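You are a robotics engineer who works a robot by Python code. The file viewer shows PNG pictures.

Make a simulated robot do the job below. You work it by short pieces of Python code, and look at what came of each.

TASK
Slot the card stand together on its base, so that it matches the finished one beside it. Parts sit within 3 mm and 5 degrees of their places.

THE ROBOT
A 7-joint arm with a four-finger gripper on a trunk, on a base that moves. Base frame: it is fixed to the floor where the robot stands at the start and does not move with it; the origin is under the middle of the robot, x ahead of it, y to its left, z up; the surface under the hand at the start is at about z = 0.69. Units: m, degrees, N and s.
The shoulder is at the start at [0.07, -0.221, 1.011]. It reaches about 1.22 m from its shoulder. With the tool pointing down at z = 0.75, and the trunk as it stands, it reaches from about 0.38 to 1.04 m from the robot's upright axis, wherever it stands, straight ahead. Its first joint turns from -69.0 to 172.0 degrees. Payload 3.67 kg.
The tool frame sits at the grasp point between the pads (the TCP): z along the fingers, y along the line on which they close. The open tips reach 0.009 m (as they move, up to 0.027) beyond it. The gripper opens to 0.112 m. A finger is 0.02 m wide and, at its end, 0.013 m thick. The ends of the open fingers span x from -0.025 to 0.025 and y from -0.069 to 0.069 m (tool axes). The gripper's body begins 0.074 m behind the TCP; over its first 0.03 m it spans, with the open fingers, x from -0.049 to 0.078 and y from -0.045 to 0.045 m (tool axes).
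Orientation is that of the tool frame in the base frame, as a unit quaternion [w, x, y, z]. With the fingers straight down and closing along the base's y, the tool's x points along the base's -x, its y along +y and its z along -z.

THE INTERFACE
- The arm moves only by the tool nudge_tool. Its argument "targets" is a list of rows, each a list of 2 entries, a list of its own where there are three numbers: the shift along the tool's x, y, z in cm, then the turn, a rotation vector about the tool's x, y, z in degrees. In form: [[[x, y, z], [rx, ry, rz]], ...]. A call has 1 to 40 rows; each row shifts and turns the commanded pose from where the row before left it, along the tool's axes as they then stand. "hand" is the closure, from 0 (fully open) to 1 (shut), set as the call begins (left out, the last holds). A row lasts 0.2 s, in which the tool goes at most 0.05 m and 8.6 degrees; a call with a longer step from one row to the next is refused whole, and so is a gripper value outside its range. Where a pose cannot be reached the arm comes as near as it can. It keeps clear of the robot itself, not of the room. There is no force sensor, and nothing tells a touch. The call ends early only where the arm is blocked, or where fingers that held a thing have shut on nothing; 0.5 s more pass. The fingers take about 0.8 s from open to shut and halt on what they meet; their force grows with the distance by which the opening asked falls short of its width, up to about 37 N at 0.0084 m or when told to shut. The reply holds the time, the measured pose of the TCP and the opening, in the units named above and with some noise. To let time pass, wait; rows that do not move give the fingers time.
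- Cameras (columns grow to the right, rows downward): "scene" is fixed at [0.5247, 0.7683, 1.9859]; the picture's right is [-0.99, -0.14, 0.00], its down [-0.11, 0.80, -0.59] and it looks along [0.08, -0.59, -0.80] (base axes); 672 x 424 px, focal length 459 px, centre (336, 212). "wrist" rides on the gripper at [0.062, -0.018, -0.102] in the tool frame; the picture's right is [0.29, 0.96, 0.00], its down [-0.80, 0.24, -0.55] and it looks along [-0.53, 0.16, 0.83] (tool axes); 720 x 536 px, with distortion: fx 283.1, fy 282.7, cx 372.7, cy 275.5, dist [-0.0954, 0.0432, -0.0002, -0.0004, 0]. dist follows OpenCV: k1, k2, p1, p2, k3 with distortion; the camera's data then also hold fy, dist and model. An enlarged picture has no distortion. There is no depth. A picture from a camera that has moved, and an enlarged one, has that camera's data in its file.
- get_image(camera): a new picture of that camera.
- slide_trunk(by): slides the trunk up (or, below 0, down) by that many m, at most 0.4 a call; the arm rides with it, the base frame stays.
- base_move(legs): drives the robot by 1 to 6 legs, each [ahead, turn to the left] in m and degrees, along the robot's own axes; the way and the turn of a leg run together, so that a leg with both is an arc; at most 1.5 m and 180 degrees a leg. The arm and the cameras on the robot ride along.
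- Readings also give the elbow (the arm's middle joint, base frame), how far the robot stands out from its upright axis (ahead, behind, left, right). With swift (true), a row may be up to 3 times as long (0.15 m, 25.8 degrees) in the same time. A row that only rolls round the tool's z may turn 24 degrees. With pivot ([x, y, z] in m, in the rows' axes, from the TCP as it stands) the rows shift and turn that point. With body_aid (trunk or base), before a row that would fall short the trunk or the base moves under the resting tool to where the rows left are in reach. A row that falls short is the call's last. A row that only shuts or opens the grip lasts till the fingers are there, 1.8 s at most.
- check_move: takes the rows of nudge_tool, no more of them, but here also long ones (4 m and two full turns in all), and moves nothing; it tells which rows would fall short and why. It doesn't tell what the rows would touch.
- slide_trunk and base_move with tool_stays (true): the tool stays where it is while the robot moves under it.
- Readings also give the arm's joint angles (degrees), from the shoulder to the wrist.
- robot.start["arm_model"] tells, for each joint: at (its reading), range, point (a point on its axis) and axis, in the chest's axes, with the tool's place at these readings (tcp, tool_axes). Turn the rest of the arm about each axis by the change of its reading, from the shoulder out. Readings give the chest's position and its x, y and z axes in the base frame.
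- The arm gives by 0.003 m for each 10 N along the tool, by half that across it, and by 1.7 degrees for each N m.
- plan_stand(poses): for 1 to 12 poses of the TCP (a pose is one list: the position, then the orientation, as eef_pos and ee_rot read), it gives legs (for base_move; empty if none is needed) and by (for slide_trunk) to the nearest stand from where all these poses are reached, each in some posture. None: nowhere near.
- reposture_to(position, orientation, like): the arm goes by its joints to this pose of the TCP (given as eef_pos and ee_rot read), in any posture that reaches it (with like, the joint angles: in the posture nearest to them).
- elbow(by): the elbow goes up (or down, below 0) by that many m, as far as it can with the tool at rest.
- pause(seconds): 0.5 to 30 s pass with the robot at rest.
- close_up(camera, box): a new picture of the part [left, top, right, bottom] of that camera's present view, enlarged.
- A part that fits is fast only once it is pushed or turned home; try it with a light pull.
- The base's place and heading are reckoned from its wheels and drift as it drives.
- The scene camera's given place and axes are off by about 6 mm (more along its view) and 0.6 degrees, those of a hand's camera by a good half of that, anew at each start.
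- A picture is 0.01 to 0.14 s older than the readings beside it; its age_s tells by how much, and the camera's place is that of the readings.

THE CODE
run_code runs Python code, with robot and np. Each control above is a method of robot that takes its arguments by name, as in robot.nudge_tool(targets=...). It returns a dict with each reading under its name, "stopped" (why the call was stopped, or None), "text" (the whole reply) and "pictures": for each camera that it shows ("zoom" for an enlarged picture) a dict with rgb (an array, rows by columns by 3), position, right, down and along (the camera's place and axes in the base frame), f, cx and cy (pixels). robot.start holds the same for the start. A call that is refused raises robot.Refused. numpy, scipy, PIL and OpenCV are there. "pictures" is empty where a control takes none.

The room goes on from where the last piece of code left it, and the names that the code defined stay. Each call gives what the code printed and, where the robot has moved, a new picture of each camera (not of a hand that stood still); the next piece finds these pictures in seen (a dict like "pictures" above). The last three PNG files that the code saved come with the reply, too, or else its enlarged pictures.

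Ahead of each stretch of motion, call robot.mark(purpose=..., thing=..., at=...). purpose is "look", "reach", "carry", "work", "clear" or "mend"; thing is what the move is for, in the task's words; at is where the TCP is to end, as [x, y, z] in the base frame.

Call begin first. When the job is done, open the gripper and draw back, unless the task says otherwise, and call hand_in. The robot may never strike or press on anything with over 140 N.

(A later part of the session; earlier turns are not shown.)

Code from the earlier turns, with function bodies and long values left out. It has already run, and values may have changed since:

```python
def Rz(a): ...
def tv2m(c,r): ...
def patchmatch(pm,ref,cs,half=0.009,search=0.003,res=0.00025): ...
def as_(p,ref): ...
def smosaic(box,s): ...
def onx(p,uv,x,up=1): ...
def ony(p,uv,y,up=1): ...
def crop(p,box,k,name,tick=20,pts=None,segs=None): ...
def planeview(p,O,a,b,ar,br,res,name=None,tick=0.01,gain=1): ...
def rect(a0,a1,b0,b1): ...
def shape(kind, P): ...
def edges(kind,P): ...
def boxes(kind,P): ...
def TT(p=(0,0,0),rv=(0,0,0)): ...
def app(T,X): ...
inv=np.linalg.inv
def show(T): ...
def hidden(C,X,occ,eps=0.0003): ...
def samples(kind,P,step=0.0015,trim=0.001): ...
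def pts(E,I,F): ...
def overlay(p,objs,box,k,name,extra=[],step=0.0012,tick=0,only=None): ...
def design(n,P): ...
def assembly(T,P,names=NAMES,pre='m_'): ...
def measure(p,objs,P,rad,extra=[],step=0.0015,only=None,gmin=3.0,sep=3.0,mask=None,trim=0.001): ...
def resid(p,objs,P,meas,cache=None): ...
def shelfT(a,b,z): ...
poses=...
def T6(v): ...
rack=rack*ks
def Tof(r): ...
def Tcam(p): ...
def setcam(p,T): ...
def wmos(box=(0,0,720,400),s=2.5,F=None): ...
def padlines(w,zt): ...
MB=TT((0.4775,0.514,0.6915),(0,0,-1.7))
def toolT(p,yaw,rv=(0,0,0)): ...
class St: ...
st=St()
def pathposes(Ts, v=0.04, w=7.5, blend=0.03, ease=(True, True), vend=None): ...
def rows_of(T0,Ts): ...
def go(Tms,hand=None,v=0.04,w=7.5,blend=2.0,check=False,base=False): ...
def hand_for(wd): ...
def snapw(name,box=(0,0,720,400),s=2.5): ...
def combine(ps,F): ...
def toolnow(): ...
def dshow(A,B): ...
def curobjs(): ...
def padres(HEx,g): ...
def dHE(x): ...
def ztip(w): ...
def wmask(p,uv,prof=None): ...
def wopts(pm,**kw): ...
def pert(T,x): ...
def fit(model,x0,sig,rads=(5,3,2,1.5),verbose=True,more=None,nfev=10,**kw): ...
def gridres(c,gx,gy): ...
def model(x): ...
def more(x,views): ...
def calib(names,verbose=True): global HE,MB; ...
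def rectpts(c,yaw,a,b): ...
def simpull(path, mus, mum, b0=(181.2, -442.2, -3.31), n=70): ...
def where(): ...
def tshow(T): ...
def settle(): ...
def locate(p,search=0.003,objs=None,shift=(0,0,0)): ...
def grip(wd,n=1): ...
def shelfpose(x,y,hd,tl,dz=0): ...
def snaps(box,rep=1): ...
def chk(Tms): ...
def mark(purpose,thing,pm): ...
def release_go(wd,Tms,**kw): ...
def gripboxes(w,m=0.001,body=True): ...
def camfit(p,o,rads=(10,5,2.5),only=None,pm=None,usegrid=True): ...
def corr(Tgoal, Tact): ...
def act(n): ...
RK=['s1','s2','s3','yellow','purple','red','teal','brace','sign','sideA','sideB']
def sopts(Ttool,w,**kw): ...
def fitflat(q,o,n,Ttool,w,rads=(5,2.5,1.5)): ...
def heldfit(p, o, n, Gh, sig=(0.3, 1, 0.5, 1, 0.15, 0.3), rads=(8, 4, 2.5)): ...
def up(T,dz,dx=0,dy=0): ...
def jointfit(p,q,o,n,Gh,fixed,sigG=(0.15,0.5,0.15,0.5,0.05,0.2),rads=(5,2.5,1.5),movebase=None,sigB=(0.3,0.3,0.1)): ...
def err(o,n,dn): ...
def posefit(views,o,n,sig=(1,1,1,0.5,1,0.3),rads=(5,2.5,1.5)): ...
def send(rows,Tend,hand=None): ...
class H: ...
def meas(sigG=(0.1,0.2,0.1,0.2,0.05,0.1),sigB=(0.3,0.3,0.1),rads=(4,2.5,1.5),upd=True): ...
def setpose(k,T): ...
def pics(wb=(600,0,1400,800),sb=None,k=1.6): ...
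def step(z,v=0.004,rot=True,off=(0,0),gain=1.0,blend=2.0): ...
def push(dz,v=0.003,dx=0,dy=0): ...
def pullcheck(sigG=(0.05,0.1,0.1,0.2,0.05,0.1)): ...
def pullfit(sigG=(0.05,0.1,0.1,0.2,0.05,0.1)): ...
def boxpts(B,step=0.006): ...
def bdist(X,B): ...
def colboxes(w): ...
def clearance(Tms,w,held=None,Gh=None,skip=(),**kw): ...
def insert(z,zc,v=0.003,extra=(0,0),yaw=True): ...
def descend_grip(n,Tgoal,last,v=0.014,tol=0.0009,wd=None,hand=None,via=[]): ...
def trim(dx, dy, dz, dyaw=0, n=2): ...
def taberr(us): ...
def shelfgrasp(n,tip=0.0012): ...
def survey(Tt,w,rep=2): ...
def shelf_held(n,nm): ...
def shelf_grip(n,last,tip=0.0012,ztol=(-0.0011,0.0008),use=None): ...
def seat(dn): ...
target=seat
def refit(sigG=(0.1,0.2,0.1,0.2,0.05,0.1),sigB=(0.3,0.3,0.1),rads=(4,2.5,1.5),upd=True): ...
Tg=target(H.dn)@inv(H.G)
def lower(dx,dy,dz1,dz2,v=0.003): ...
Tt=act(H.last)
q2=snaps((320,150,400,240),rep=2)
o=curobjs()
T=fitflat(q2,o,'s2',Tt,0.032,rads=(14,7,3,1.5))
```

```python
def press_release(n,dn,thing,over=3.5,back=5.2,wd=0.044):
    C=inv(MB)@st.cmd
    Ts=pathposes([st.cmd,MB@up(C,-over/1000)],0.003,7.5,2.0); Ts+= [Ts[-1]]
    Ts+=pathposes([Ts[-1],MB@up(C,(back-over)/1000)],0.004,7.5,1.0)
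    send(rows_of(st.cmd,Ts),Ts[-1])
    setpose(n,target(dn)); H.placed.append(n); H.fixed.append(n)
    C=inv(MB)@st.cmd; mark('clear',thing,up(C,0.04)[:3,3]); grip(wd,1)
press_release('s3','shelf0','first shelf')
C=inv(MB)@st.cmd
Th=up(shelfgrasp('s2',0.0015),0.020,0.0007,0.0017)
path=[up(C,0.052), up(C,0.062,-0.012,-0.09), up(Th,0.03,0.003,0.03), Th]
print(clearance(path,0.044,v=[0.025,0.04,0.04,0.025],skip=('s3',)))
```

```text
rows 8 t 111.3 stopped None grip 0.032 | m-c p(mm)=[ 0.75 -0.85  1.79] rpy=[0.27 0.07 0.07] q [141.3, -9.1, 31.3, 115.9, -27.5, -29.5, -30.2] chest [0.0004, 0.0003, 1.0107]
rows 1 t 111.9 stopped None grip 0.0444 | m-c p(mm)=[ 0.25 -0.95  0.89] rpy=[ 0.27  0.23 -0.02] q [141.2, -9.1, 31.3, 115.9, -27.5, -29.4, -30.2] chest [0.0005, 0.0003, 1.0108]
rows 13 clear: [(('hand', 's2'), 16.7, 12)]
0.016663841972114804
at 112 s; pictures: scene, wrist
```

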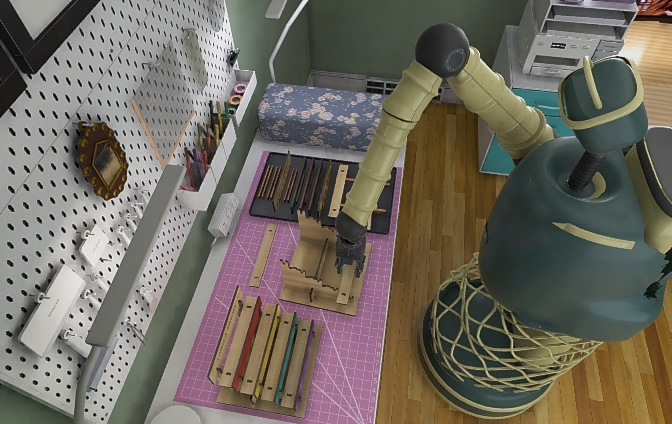

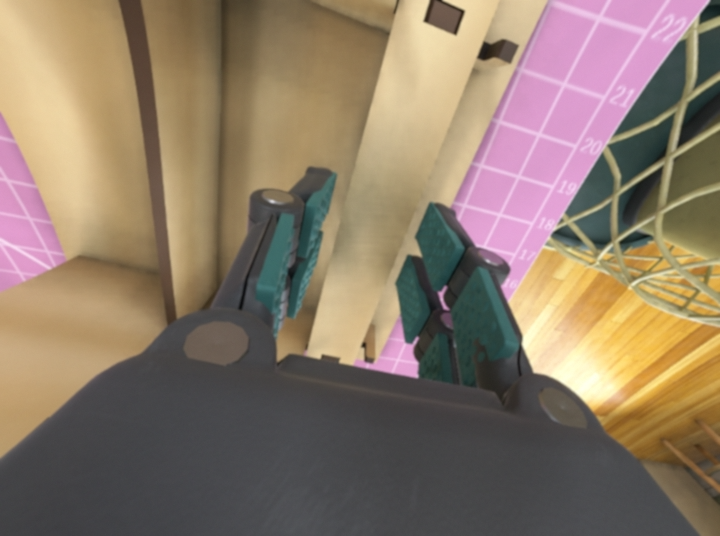

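```python
mark('reach','second shelf',shelfgrasp('s2',0.0015)[:3,3])
go(path,v=[0.025,0.04,0.04,0.025]); settle()
p=snapw('h_s2'); o=curobjs(); pm=camfit(p,o,only=[k for k in RK if k!='s2'])
overlay(pm,o,None,0.85,'o1.png',extra=wopts(pm)['extra'])
```

```text
rows 13 t 115.0 stopped None grip 0.0444 | m-c p(mm)=[-2.92 -0.35  1.35] rpy=[ 0.35 -0.01 -0.19] q [146.7, 13.0, 9.3, 131.9, -45.4, -22.3, -47.7] chest [0.0005, 0.0002, 1.0106]
now p=[  83.42 -724.43   66.65] rpy=[ 0.19 -0.03 93.43] | -cmd p(mm)=[-2.27 -1.73  0.22] rpy=[ 0.19 -0.03 -0.26]
fit n [369] mad [0.15]
grid 3 tool p=[  83.19 -723.96   65.93] rpy=[ 0.24  0.09 93.48] sd [0.09 0.14 0.11 0.03 0.03 0.02]
at 115 s; pictures: scene, wrist, o1.png
```

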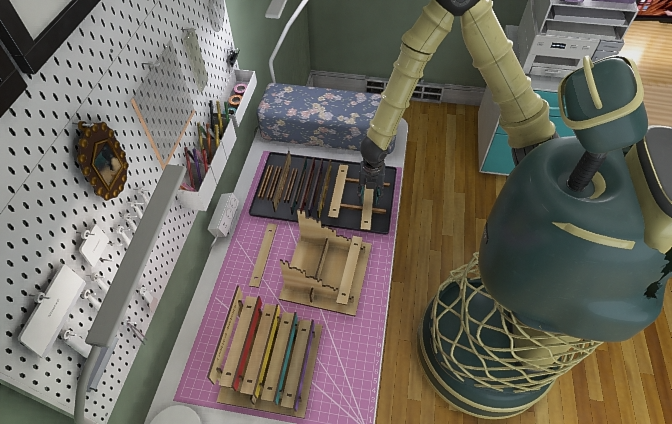

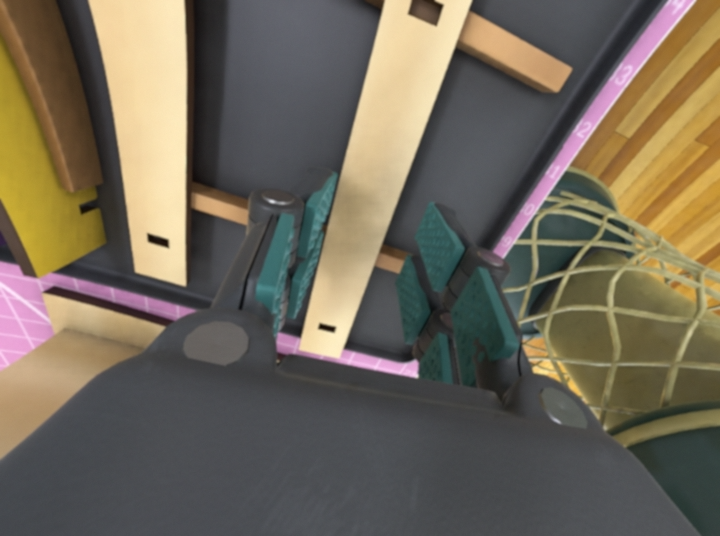

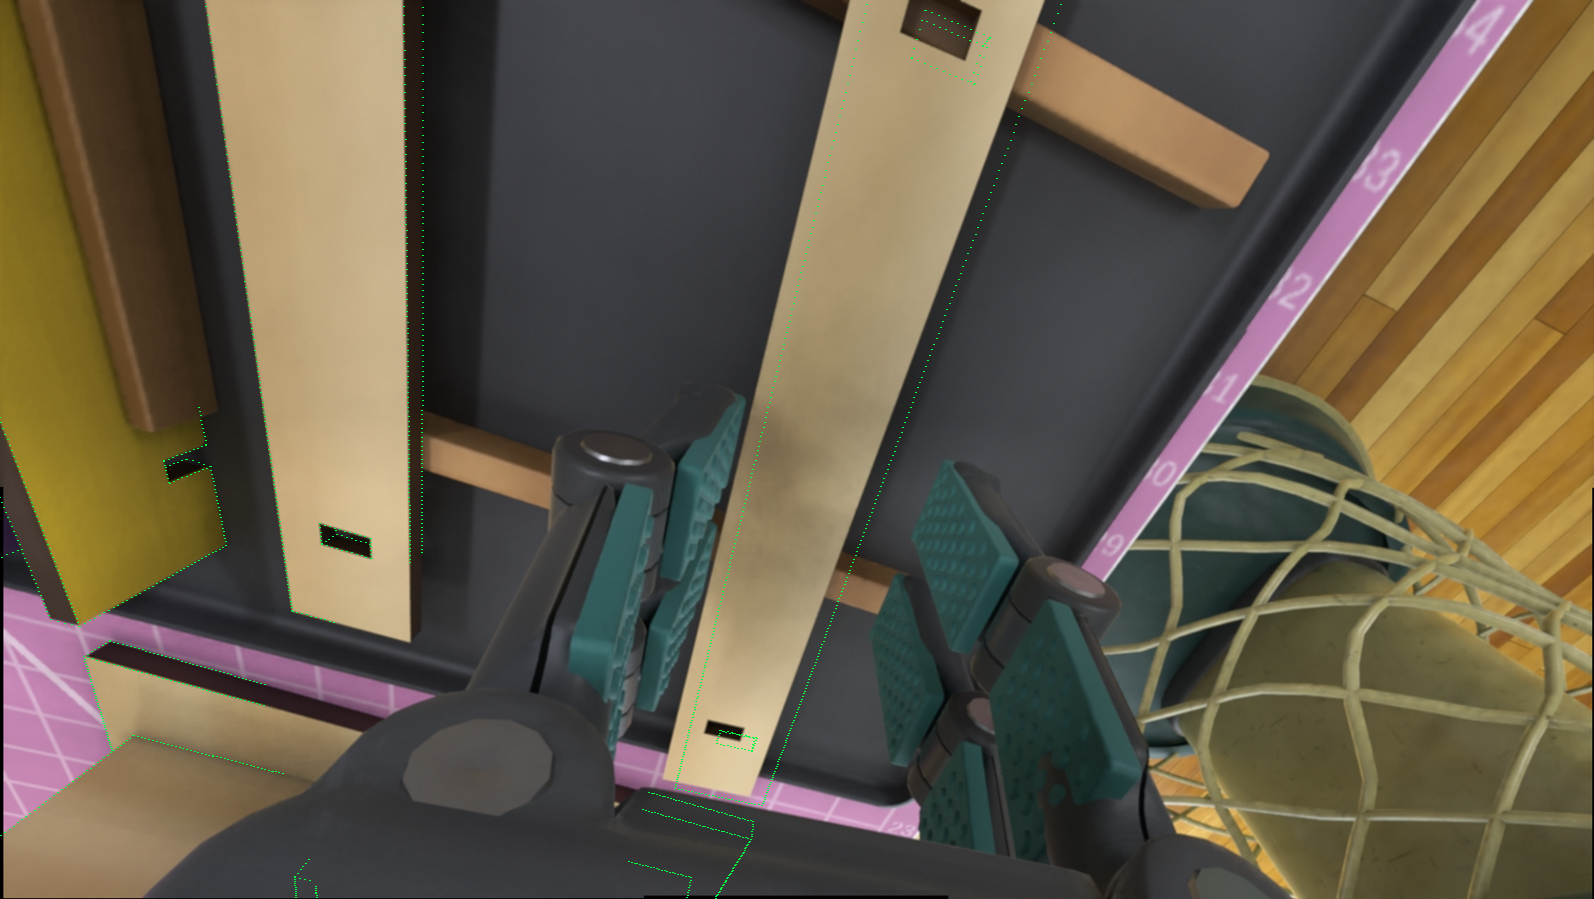

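```python
Tt=act('h_s2')
poses['s2'][1][0]+=3.8; poses['s2'][1][1]-=3.8
q2=snaps((320,150,400,240),rep=2); o=curobjs()
T=posefit([(q2,sopts(Tt,0.044)),(pm,wopts(pm,sep=5))],o,'s2',sig=(3,3,0.05,0.02,0.02,1),rads=(10,5,2.5,1.5)); setpose('s2',T); print(poses['s2'])
o=curobjs(); overlay(pm,o,None,0.85,'o1.png',extra=wopts(pm)['extra'])
q=survey(Tt,0.044)
def chk(q,n,dn,Tt,w,sig=(1,1,1,0.5,0.5,0.3)):
    setpose(n,posefit([(q,sopts(Tt,w,trim=0.0015))],curobjs(),n,sig=sig)); E=inv(seat(dn))@T6(poses[n][1]); print('  vs seat',show(E)); err(curobjs(),n,dn)
chk(q,'s3','shelf0',Tt,0.044)
overlay(q,curobjs(),None,1.6,'o2.png',extra=sopts(Tt,0.044)['extra'])
```

```text
fit n [259, 290] mad [0.27, 0.09]
s2 d [ 0.18  0.62 -0.03  0.   -0.   -0.54] sd [0.01 0.05 0.04 0.02 0.02 0.01]
('shelf', array([  88.9116, -727.5124,   18.0951,    0.0043,   -0.0017,    3.1578]))
fit n [512] mad [0.06]
base [ 182.47 -442.56    9.      0.      0.     -3.76]
fit n [597] mad [0.07]
sideA d [ 0.01 -0.3  -0.   -0.   -0.01  0.18] sd [0.03 0.06 0.03 0.03 0.02 0.03]
ERR sideA p(mm)=[-0.26 -0.31 -0.  ] rpy=[-0.   -0.01  0.06]
  tab y [-0.38, -0.33, -0.28, -0.23]
fit n [527] mad [0.08]
sideB d [ 0.23 -0.14 -0.    0.02  0.    0.18] sd [0.04 0.07 0.03 0.04 0.02 0.04]
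ERR sideB p(mm)=[ 0.4  -0.16 -0.  ] rpy=[0.02 0.   0.04]
  tab y [-0.23, -0.21, -0.19, -0.16]
fit n [220] mad [0.03]
s3 d [ 0.02 -0.69  0.06  0.01 -0.    0.23] sd [0.08 0.46 0.85 0.09 0.37 0.03]
  vs seat p(mm)=[-0.07 -0.25  0.06] rpy=[ 0.01 -0.    0.17]
ERR s3 p(mm)=[-0.   -0.55  0.06] rpy=[ 0.01 -0.    0.38]
at 115 s; pictures: o1.png, o2.png
```

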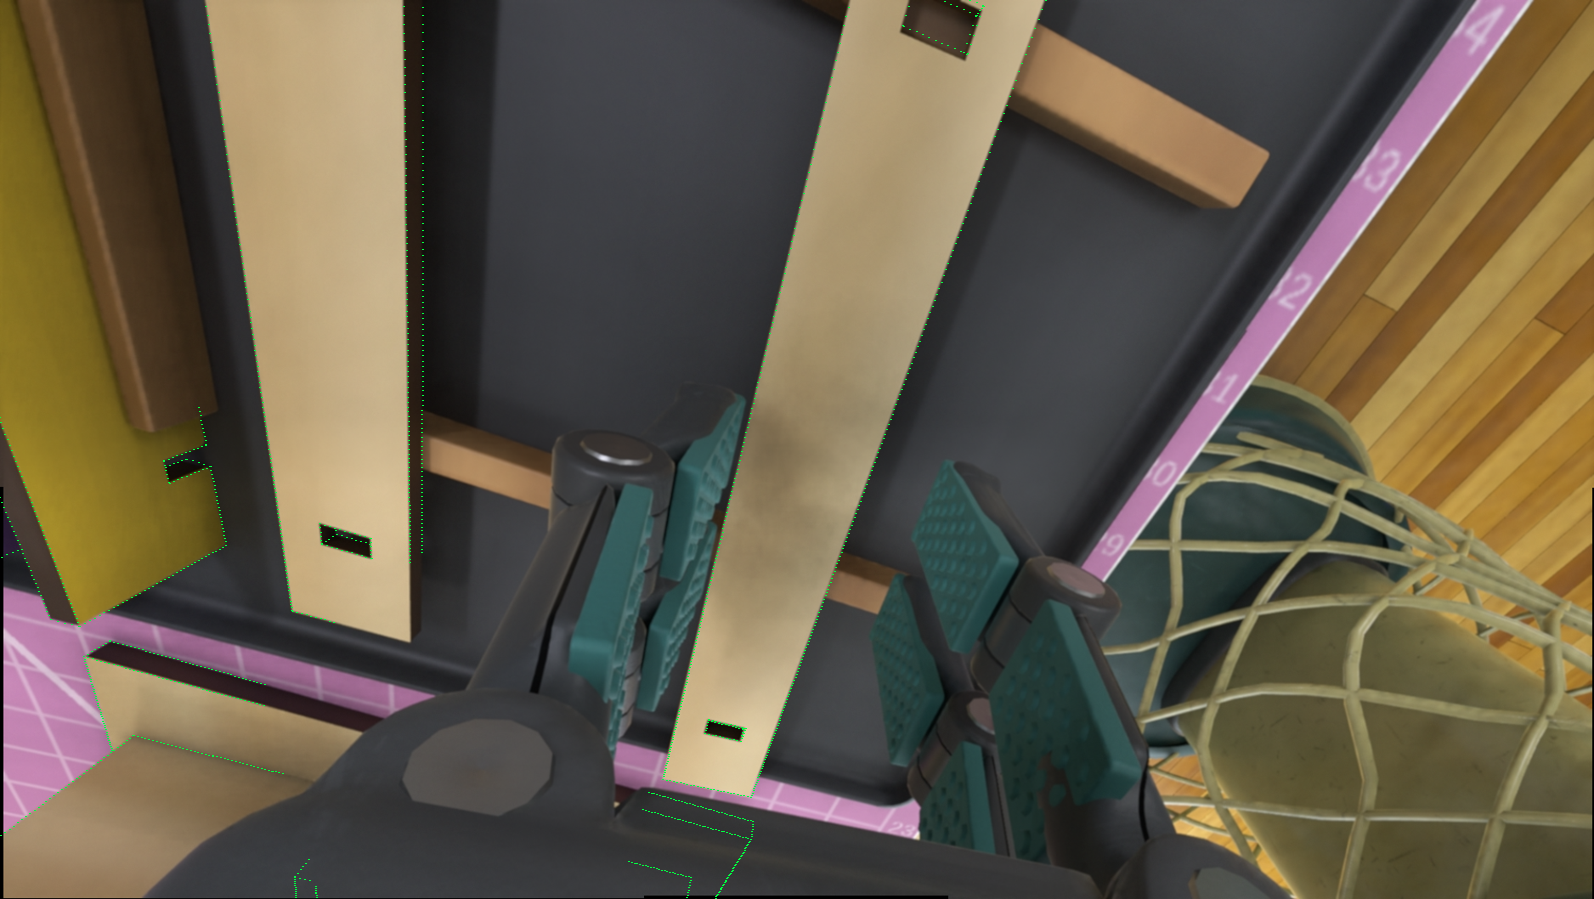

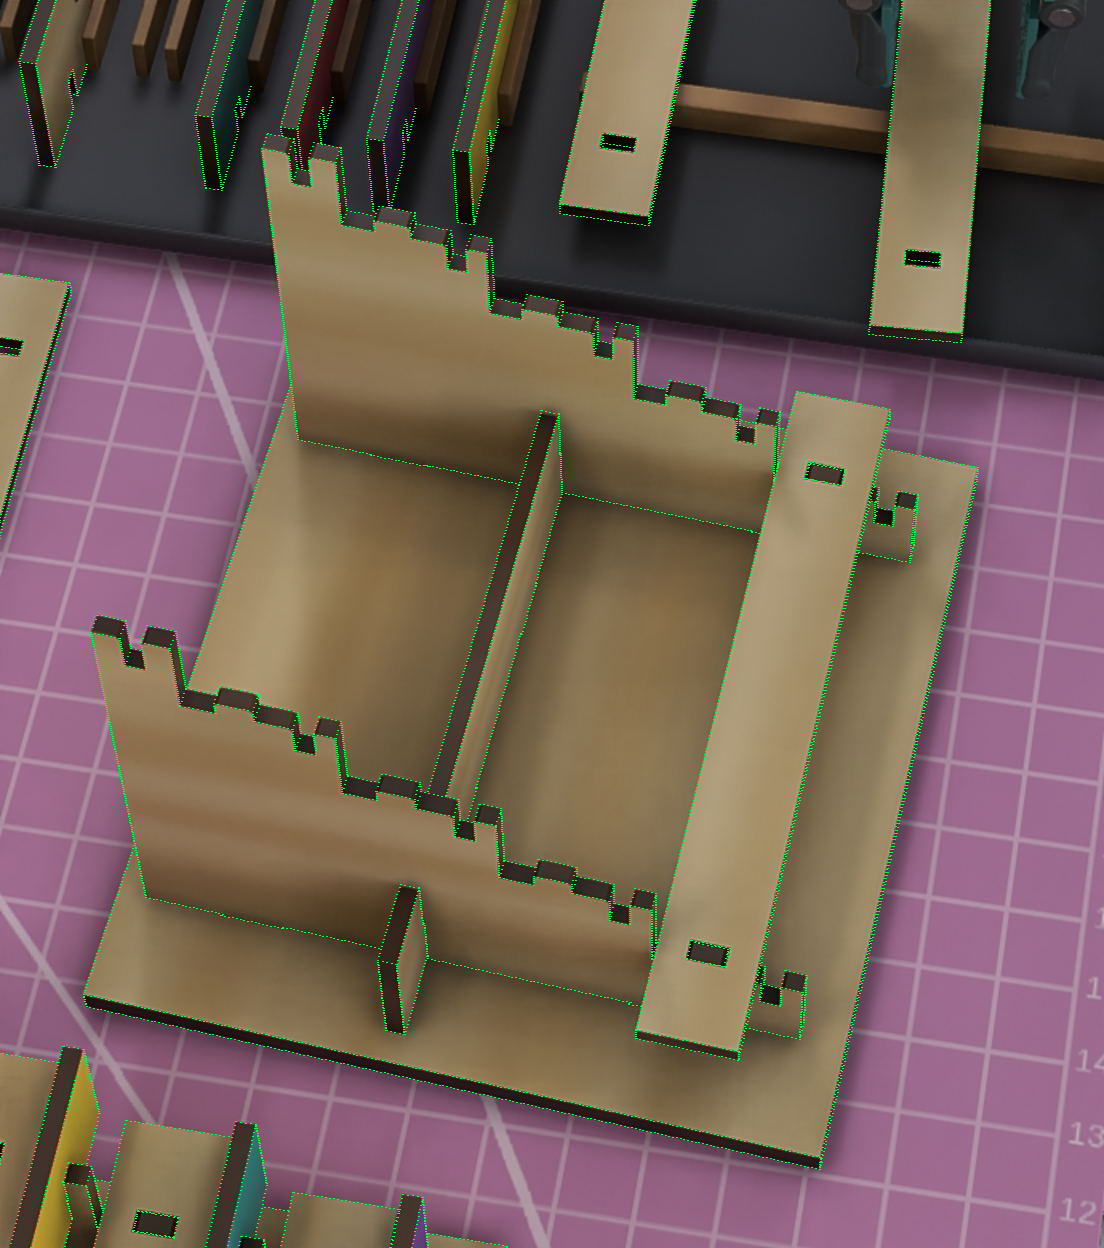

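```python
mark('reach','second shelf',shelfgrasp('s2',-0.0005)[:3,3])
shelf_grip('s2','h_s2',tip=-0.0005,ztol=(-0.003,0.0025))
H.dn='shelf1'
C=inv(MB)@st.cmd; Tg=up(target(H.dn)@inv(H.G),-0.001,0.0007,0.0017)
path=[up(C,0.016), up(C,0.075,0.01,0.005), up(Tg,0.032,-0.025,-0.12), up(Tg,0.026,-0.012,-0.015), up(Tg,0.013,-0.003)]
vv=[0.008,0.03,0.04,0.04,0.012]
clearance(path,0.032,'s2',H.G,v=vv)
```

```text
rows 5 t 116.3 stopped None grip 0.0444 | m-c p(mm)=[-0.21 -2.01  2.19] rpy=[ 0.03 -0.02  0.37] q [144.1, 11.6, 8.2, 130.7, -46.3, -20.2, -47.2] chest [0.0006, -0.0, 1.0106]
now p=[  90.49 -728.07   45.08] rpy=[-0.28  0.04 93.53] | -cmd p(mm)=[-0.92 -1.86  0.18] rpy=[-0.04  0.13  0.15]
fit n [439] mad [0.14]
grid 0 tool p=[  90.31 -728.56   45.47] rpy=[-0.23  0.08 93.54] sd [0.07 0.08 0.04 0.02 0.03 0.01]
grasp offset [ 1.4  -1.04  1.08]
rows 3 t 117.5 stopped None grip 0.0319 | m-c p(mm)=[-0.01 -2.01  2.49] rpy=[ 0.03 -0.02  0.37] q [144.2, 11.6, 8.2, 130.7, -46.3, -20.1, -47.3] chest [0.0005, 0.0001, 1.0106]
now p=[  90.81 -728.02   45.28] rpy=[-0.26 -0.03 93.54] | -cmd p(mm)=[-0.61 -1.82  0.38] rpy=[-0.01  0.06  0.16]
G0 p(mm)=[-1.24  1.28 27.37] rpy=[-179.77    0.1   -89.61]
fit n [160] mad [0.03]
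held d [-0.46 -0.25 -0.02 -0.12 -0.09 -0.18] sd [0.04 0.05 0.15 0.44 0.1  0.02]
p(mm)=[-1.7  -0.25 27.35] rpy=[-179.68   -0.02  -90.18]
rows 15 clear: [(('hand', 'sideB'), 2.8, 9), (('part', 'sideA'), 3.3, 14), (('part', 'sideB'), 3.3, 14)]
at 118 s; pictures: scene, wrist, o1.png
```

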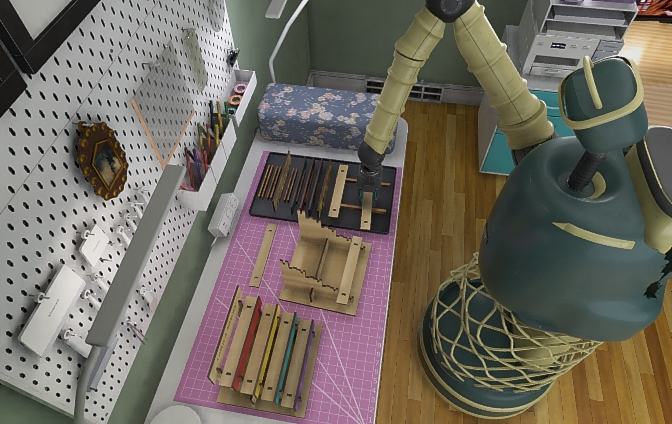

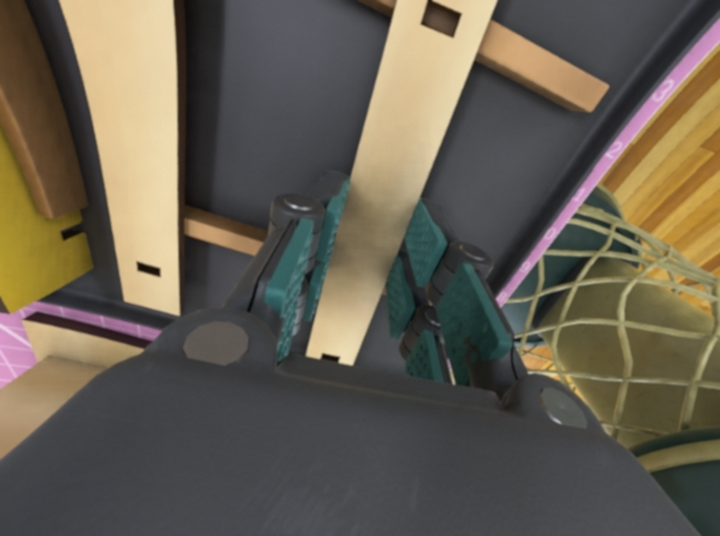

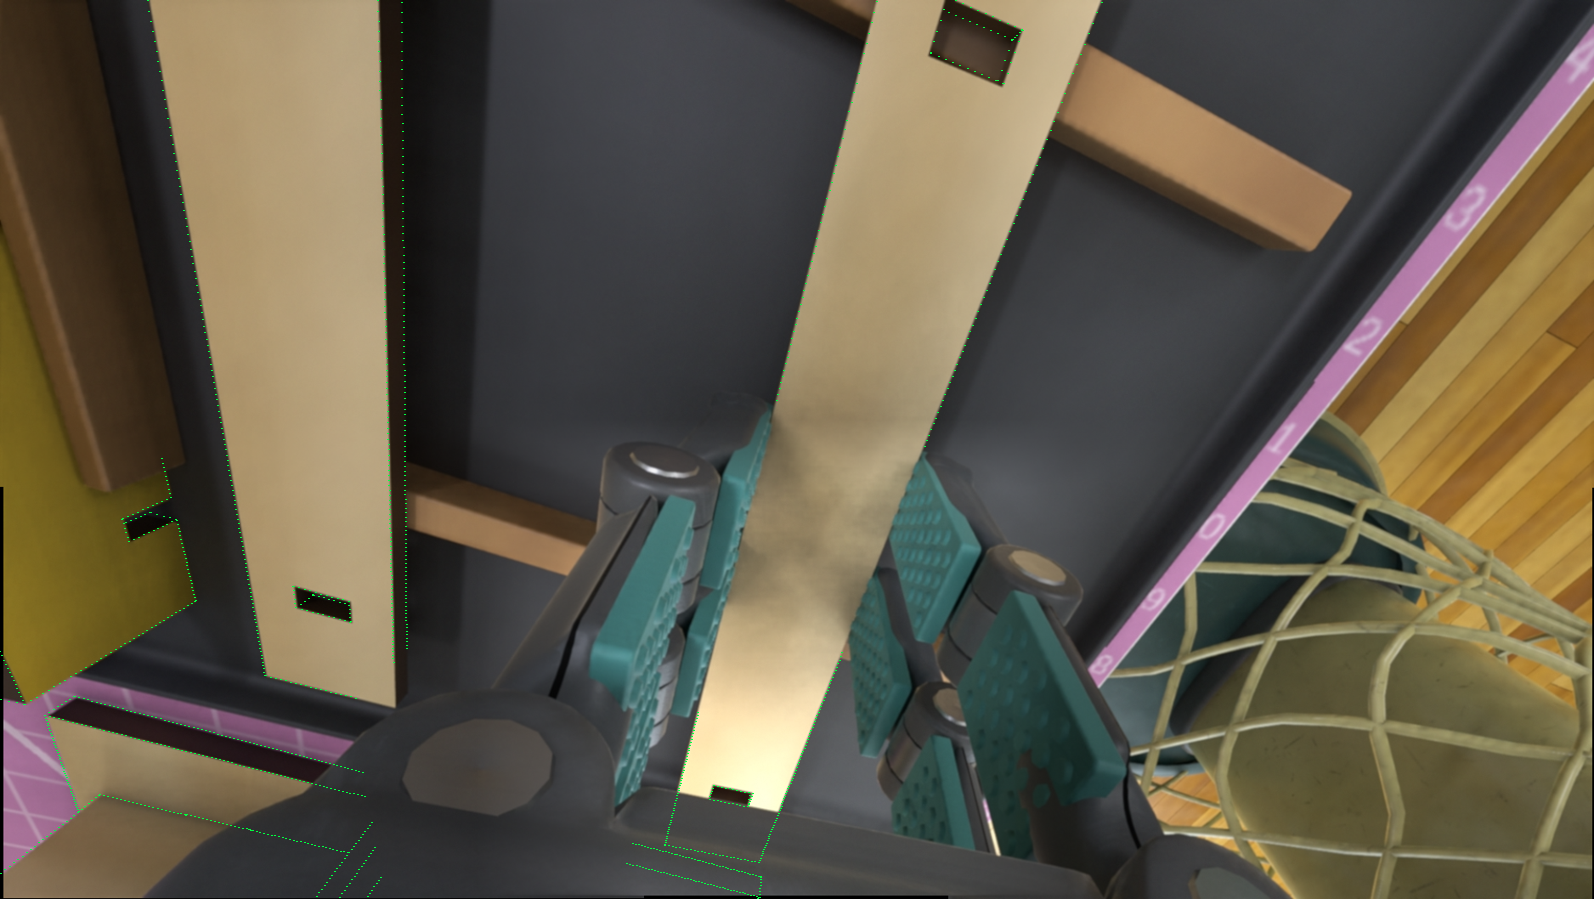

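```python
path=[up(C,0.016), up(C,0.08,0.01,0.005), up(Tg,0.042,-0.035,-0.12), up(Tg,0.036,-0.02,-0.03), up(Tg,0.022,-0.007,0), up(Tg,0.012,-0.003)]
vv=[0.008,0.03,0.04,0.04,0.025,0.01]
clearance(path,0.032,'s2',H.G,v=vv)
c=clearance(path[:-1],0.032,'s2',H.G,v=vv[:-1])
if c>0.006:
    mark('carry','second shelf',Tg[:3,3]); go(path,v=vv); settle(); meas(sigG=(0.2,0.2,0.3,0.3,0.15,0.1),rads=(6,3,1.5)); pics()
```

```text
rows 16 clear: [(('part', 'sideA'), 3.3, 15), (('part', 'sideB'), 3.3, 15), (('hand', 'sideB'), 10.8, 10)]
rows 14 clear: [(('part', 'sideA'), 7.3, 13), (('part', 'sideB'), 7.3, 13), (('hand', 'sideB'), 10.2, 10)]
rows 16 t 121.2 stopped None grip 0.0319 | m-c p(mm)=[ 1.16 -0.76  0.37] rpy=[ 0.03 -0.01  0.09] q [141.6, -5.0, 31.9, 110.6, -27.2, -36.9, -33.6] chest [0.0007, 0.0004, 1.0108]
now p=[ 155.13 -442.75  115.39] rpy=[-0.31  0.08 86.2 ] | -cmd p(mm)=[ 1.15 -1.84  0.03] rpy=[ 0.02  0.08 -0.08]
fit n [1091] mad [0.18]
grid 38 tool p=[ 155.75 -443.21  115.69] rpy=[-0.28  0.13 86.25] sd [0.02 0.03 0.02 0.01 0.01 0.  ]
fit n [1213, 1870] mad [0.17, 0.08]
cam [-0.06  0.02 -0.01 -0.   -0.01  0.  ] held [ 0.08  0.06  0.36  0.04  0.14 -0.01] sd [0.04 0.03 0.1  0.26 0.04 0.01] base [-0.03  0.02  0.01]
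ERR s2 p(mm)=[-0.55 -0.66 10.96] rpy=[-0.11  0.08 -0.03]  ends L,R [array([-0.51, -0.66, 10.79]), array([-0.59, -0.66, 11.12])]
act-cmd p(mm)=[ 1.79 -2.25  0.31] rpy=[ 0.04  0.12 -0.03]
at 121 s; pictures: scene, wrist, o1.png, o2.png
```

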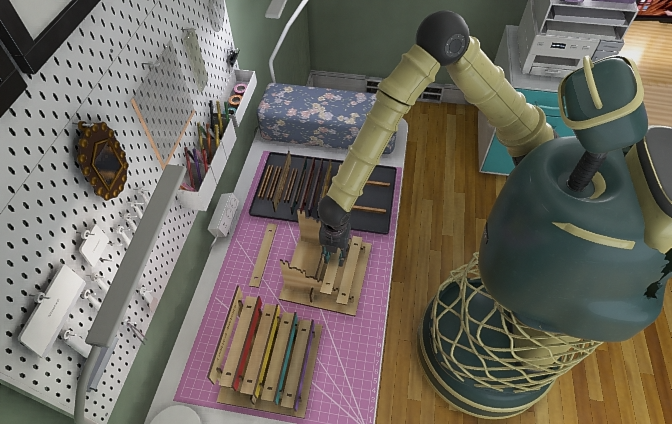

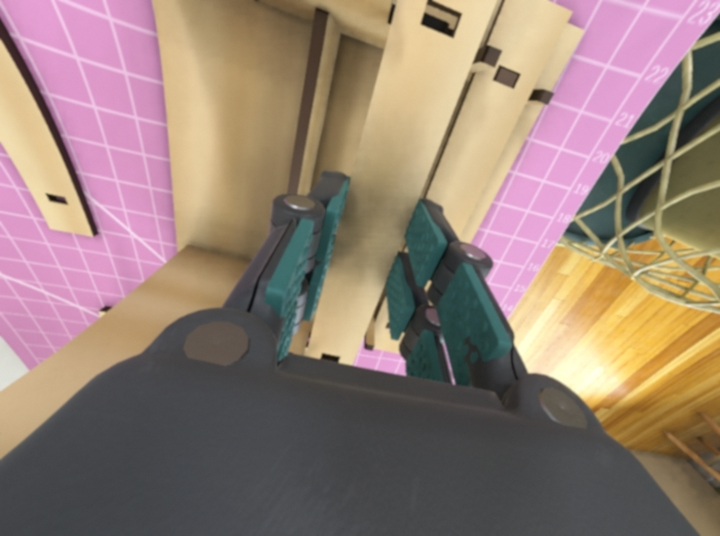

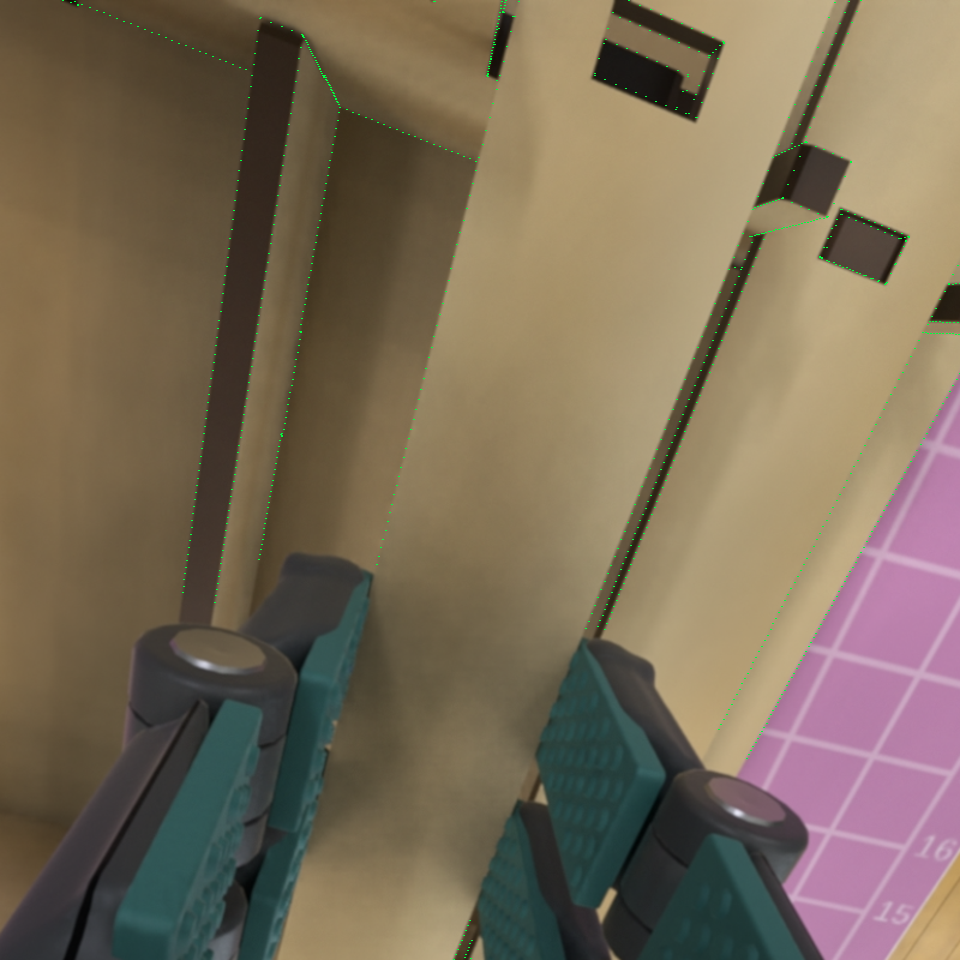

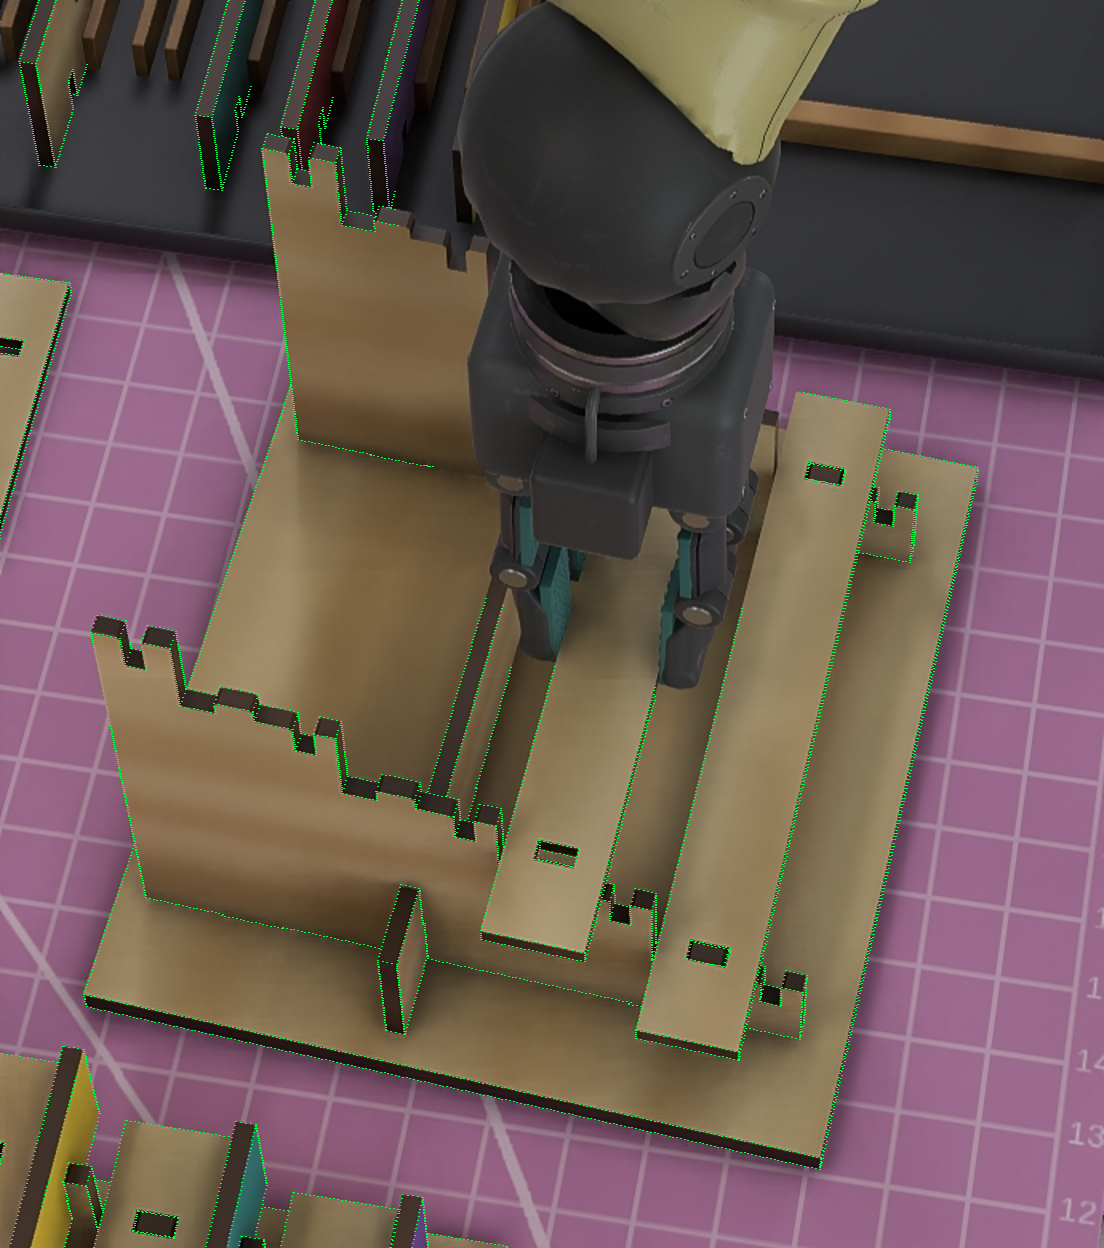

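```python
trim(0.6,0.4,-4.8,0,n=3); meas(); pics()
```

```text
rows 3 t 122.1 stopped None grip 0.0319 | m-c p(mm)=[-0.77 -1.4   0.27] rpy=[ 0.03 -0.01  0.09] q [141.4, -5.3, 31.7, 110.7, -27.3, -36.4, -33.4] chest [0.0005, 0.0002, 1.0108]
now p=[ 153.78 -443.64  111.47] rpy=[-0.34  0.15 86.15] | -cmd p(mm)=[-0.86 -3.03  0.91] rpy=[-0.01  0.15 -0.13]
fit n [1002] mad [0.19]
grid 37 tool p=[ 154.97 -442.98  111.17] rpy=[-0.32  0.16 86.25] sd [0.02 0.03 0.02 0.01 0.01 0.  ]
fit n [1187, 1845] mad [0.16, 0.08]
cam [ 0.01  0.01 -0.02 -0.   -0.    0.  ] held [-0.02 -0.03 -0.    0.01  0.02  0.02] sd [0.03 0.02 0.07 0.18 0.03 0.01] base [ 0.01  0.   -0.  ]
ERR s2 p(mm)=[-1.28 -0.48  6.43] rpy=[-0.17  0.11 -0.05]  ends L,R [array([-1.2 , -0.48,  6.16]), array([-1.37, -0.48,  6.69])]
act-cmd p(mm)=[ 0.45 -2.39  0.59] rpy=[ 0.01  0.16 -0.03]
at 122 s; pictures: scene, wrist, o1.png, o2.png
```

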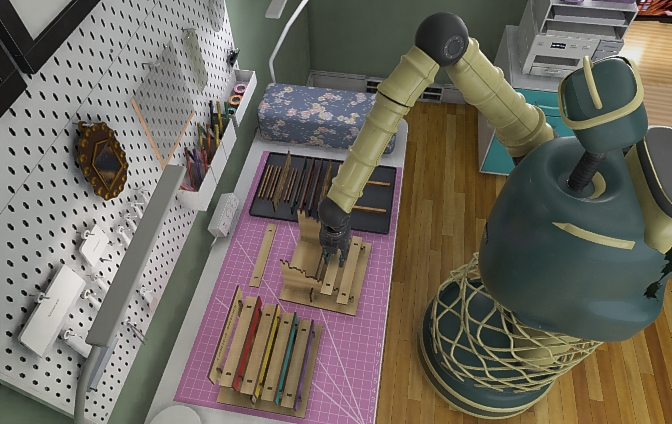

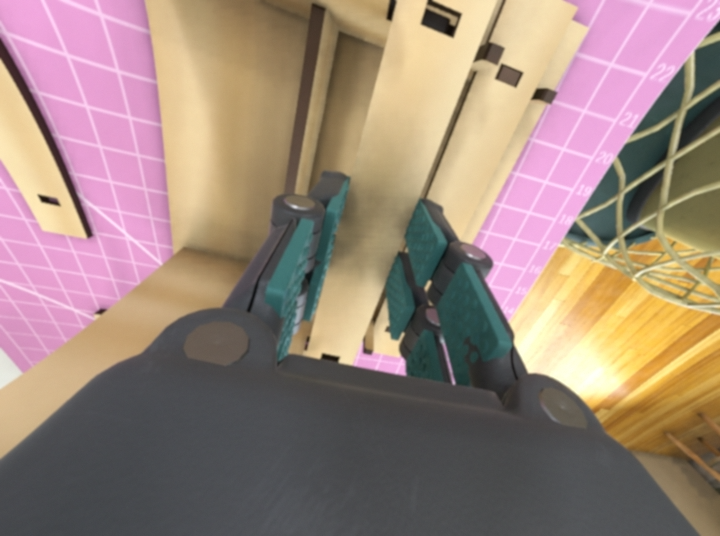

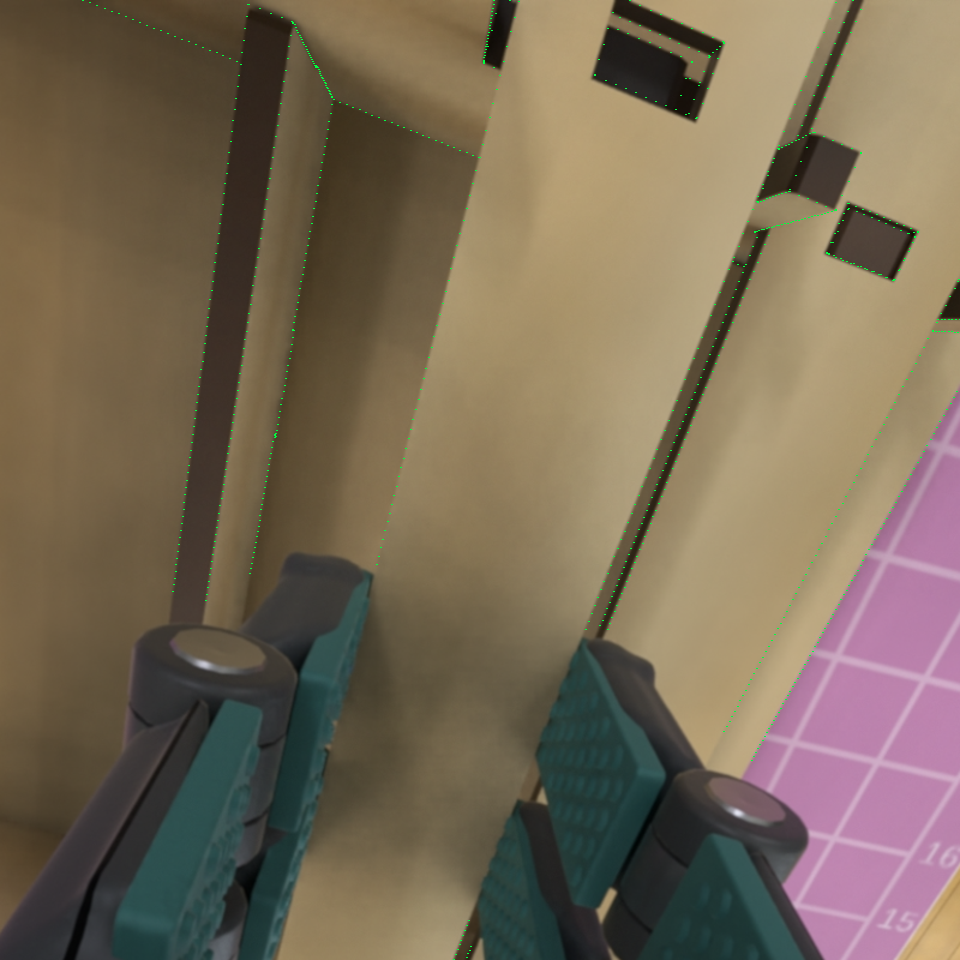

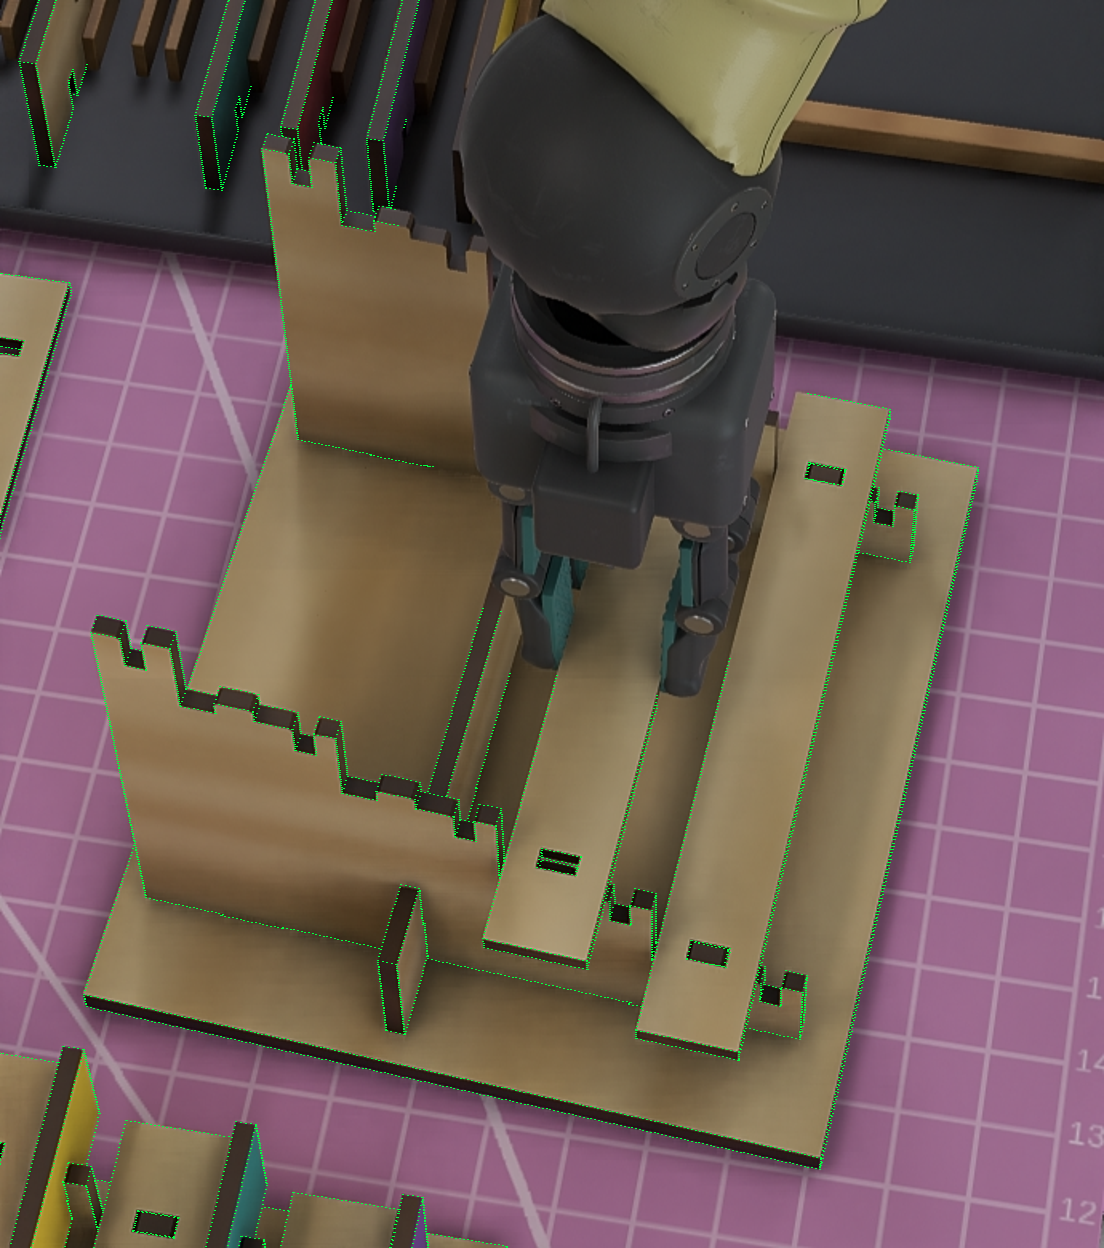

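```python
trim(1.0,0.45,-1.3,0,n=2); meas(); pics()
```

```text
rows 2 t 122.8 stopped None grip 0.0319 | m-c p(mm)=[-0.11 -1.45  1.17] rpy=[ 0.03 -0.01  0.09] q [141.2, -5.3, 31.6, 110.6, -27.3, -36.4, -33.4] chest [0.0007, 0.0003, 1.0108]
now p=[ 155.23 -444.08  109.67] rpy=[-0.26  0.19 86.32] | -cmd p(mm)=[-0.46 -3.86  0.42] rpy=[0.07 0.19 0.04]
fit n [1069] mad [0.18]
grid 38 tool p=[ 155.53 -443.19  110.02] rpy=[-0.27  0.1  86.23] sd [0.02 0.03 0.02 0.01 0.01 0.  ]
fit n [1199, 1846] mad [0.17, 0.09]
cam [-0.02  0.02 -0.01 -0.   -0.01  0.  ] held [-0.01 -0.01 -0.01  0.03  0.03  0.01] sd [0.03 0.02 0.07 0.18 0.03 0.01] base [-0.01  0.    0.01]
ERR s2 p(mm)=[-0.68 -0.61  5.3 ] rpy=[-0.15  0.03 -0.08]  ends L,R [array([-0.55, -0.61,  5.06]), array([-0.81, -0.61,  5.54])]
act-cmd p(mm)=[-0.04 -2.98  0.74] rpy=[ 0.05  0.1  -0.05]
at 123 s; pictures: scene, wrist, o1.png, o2.png
```

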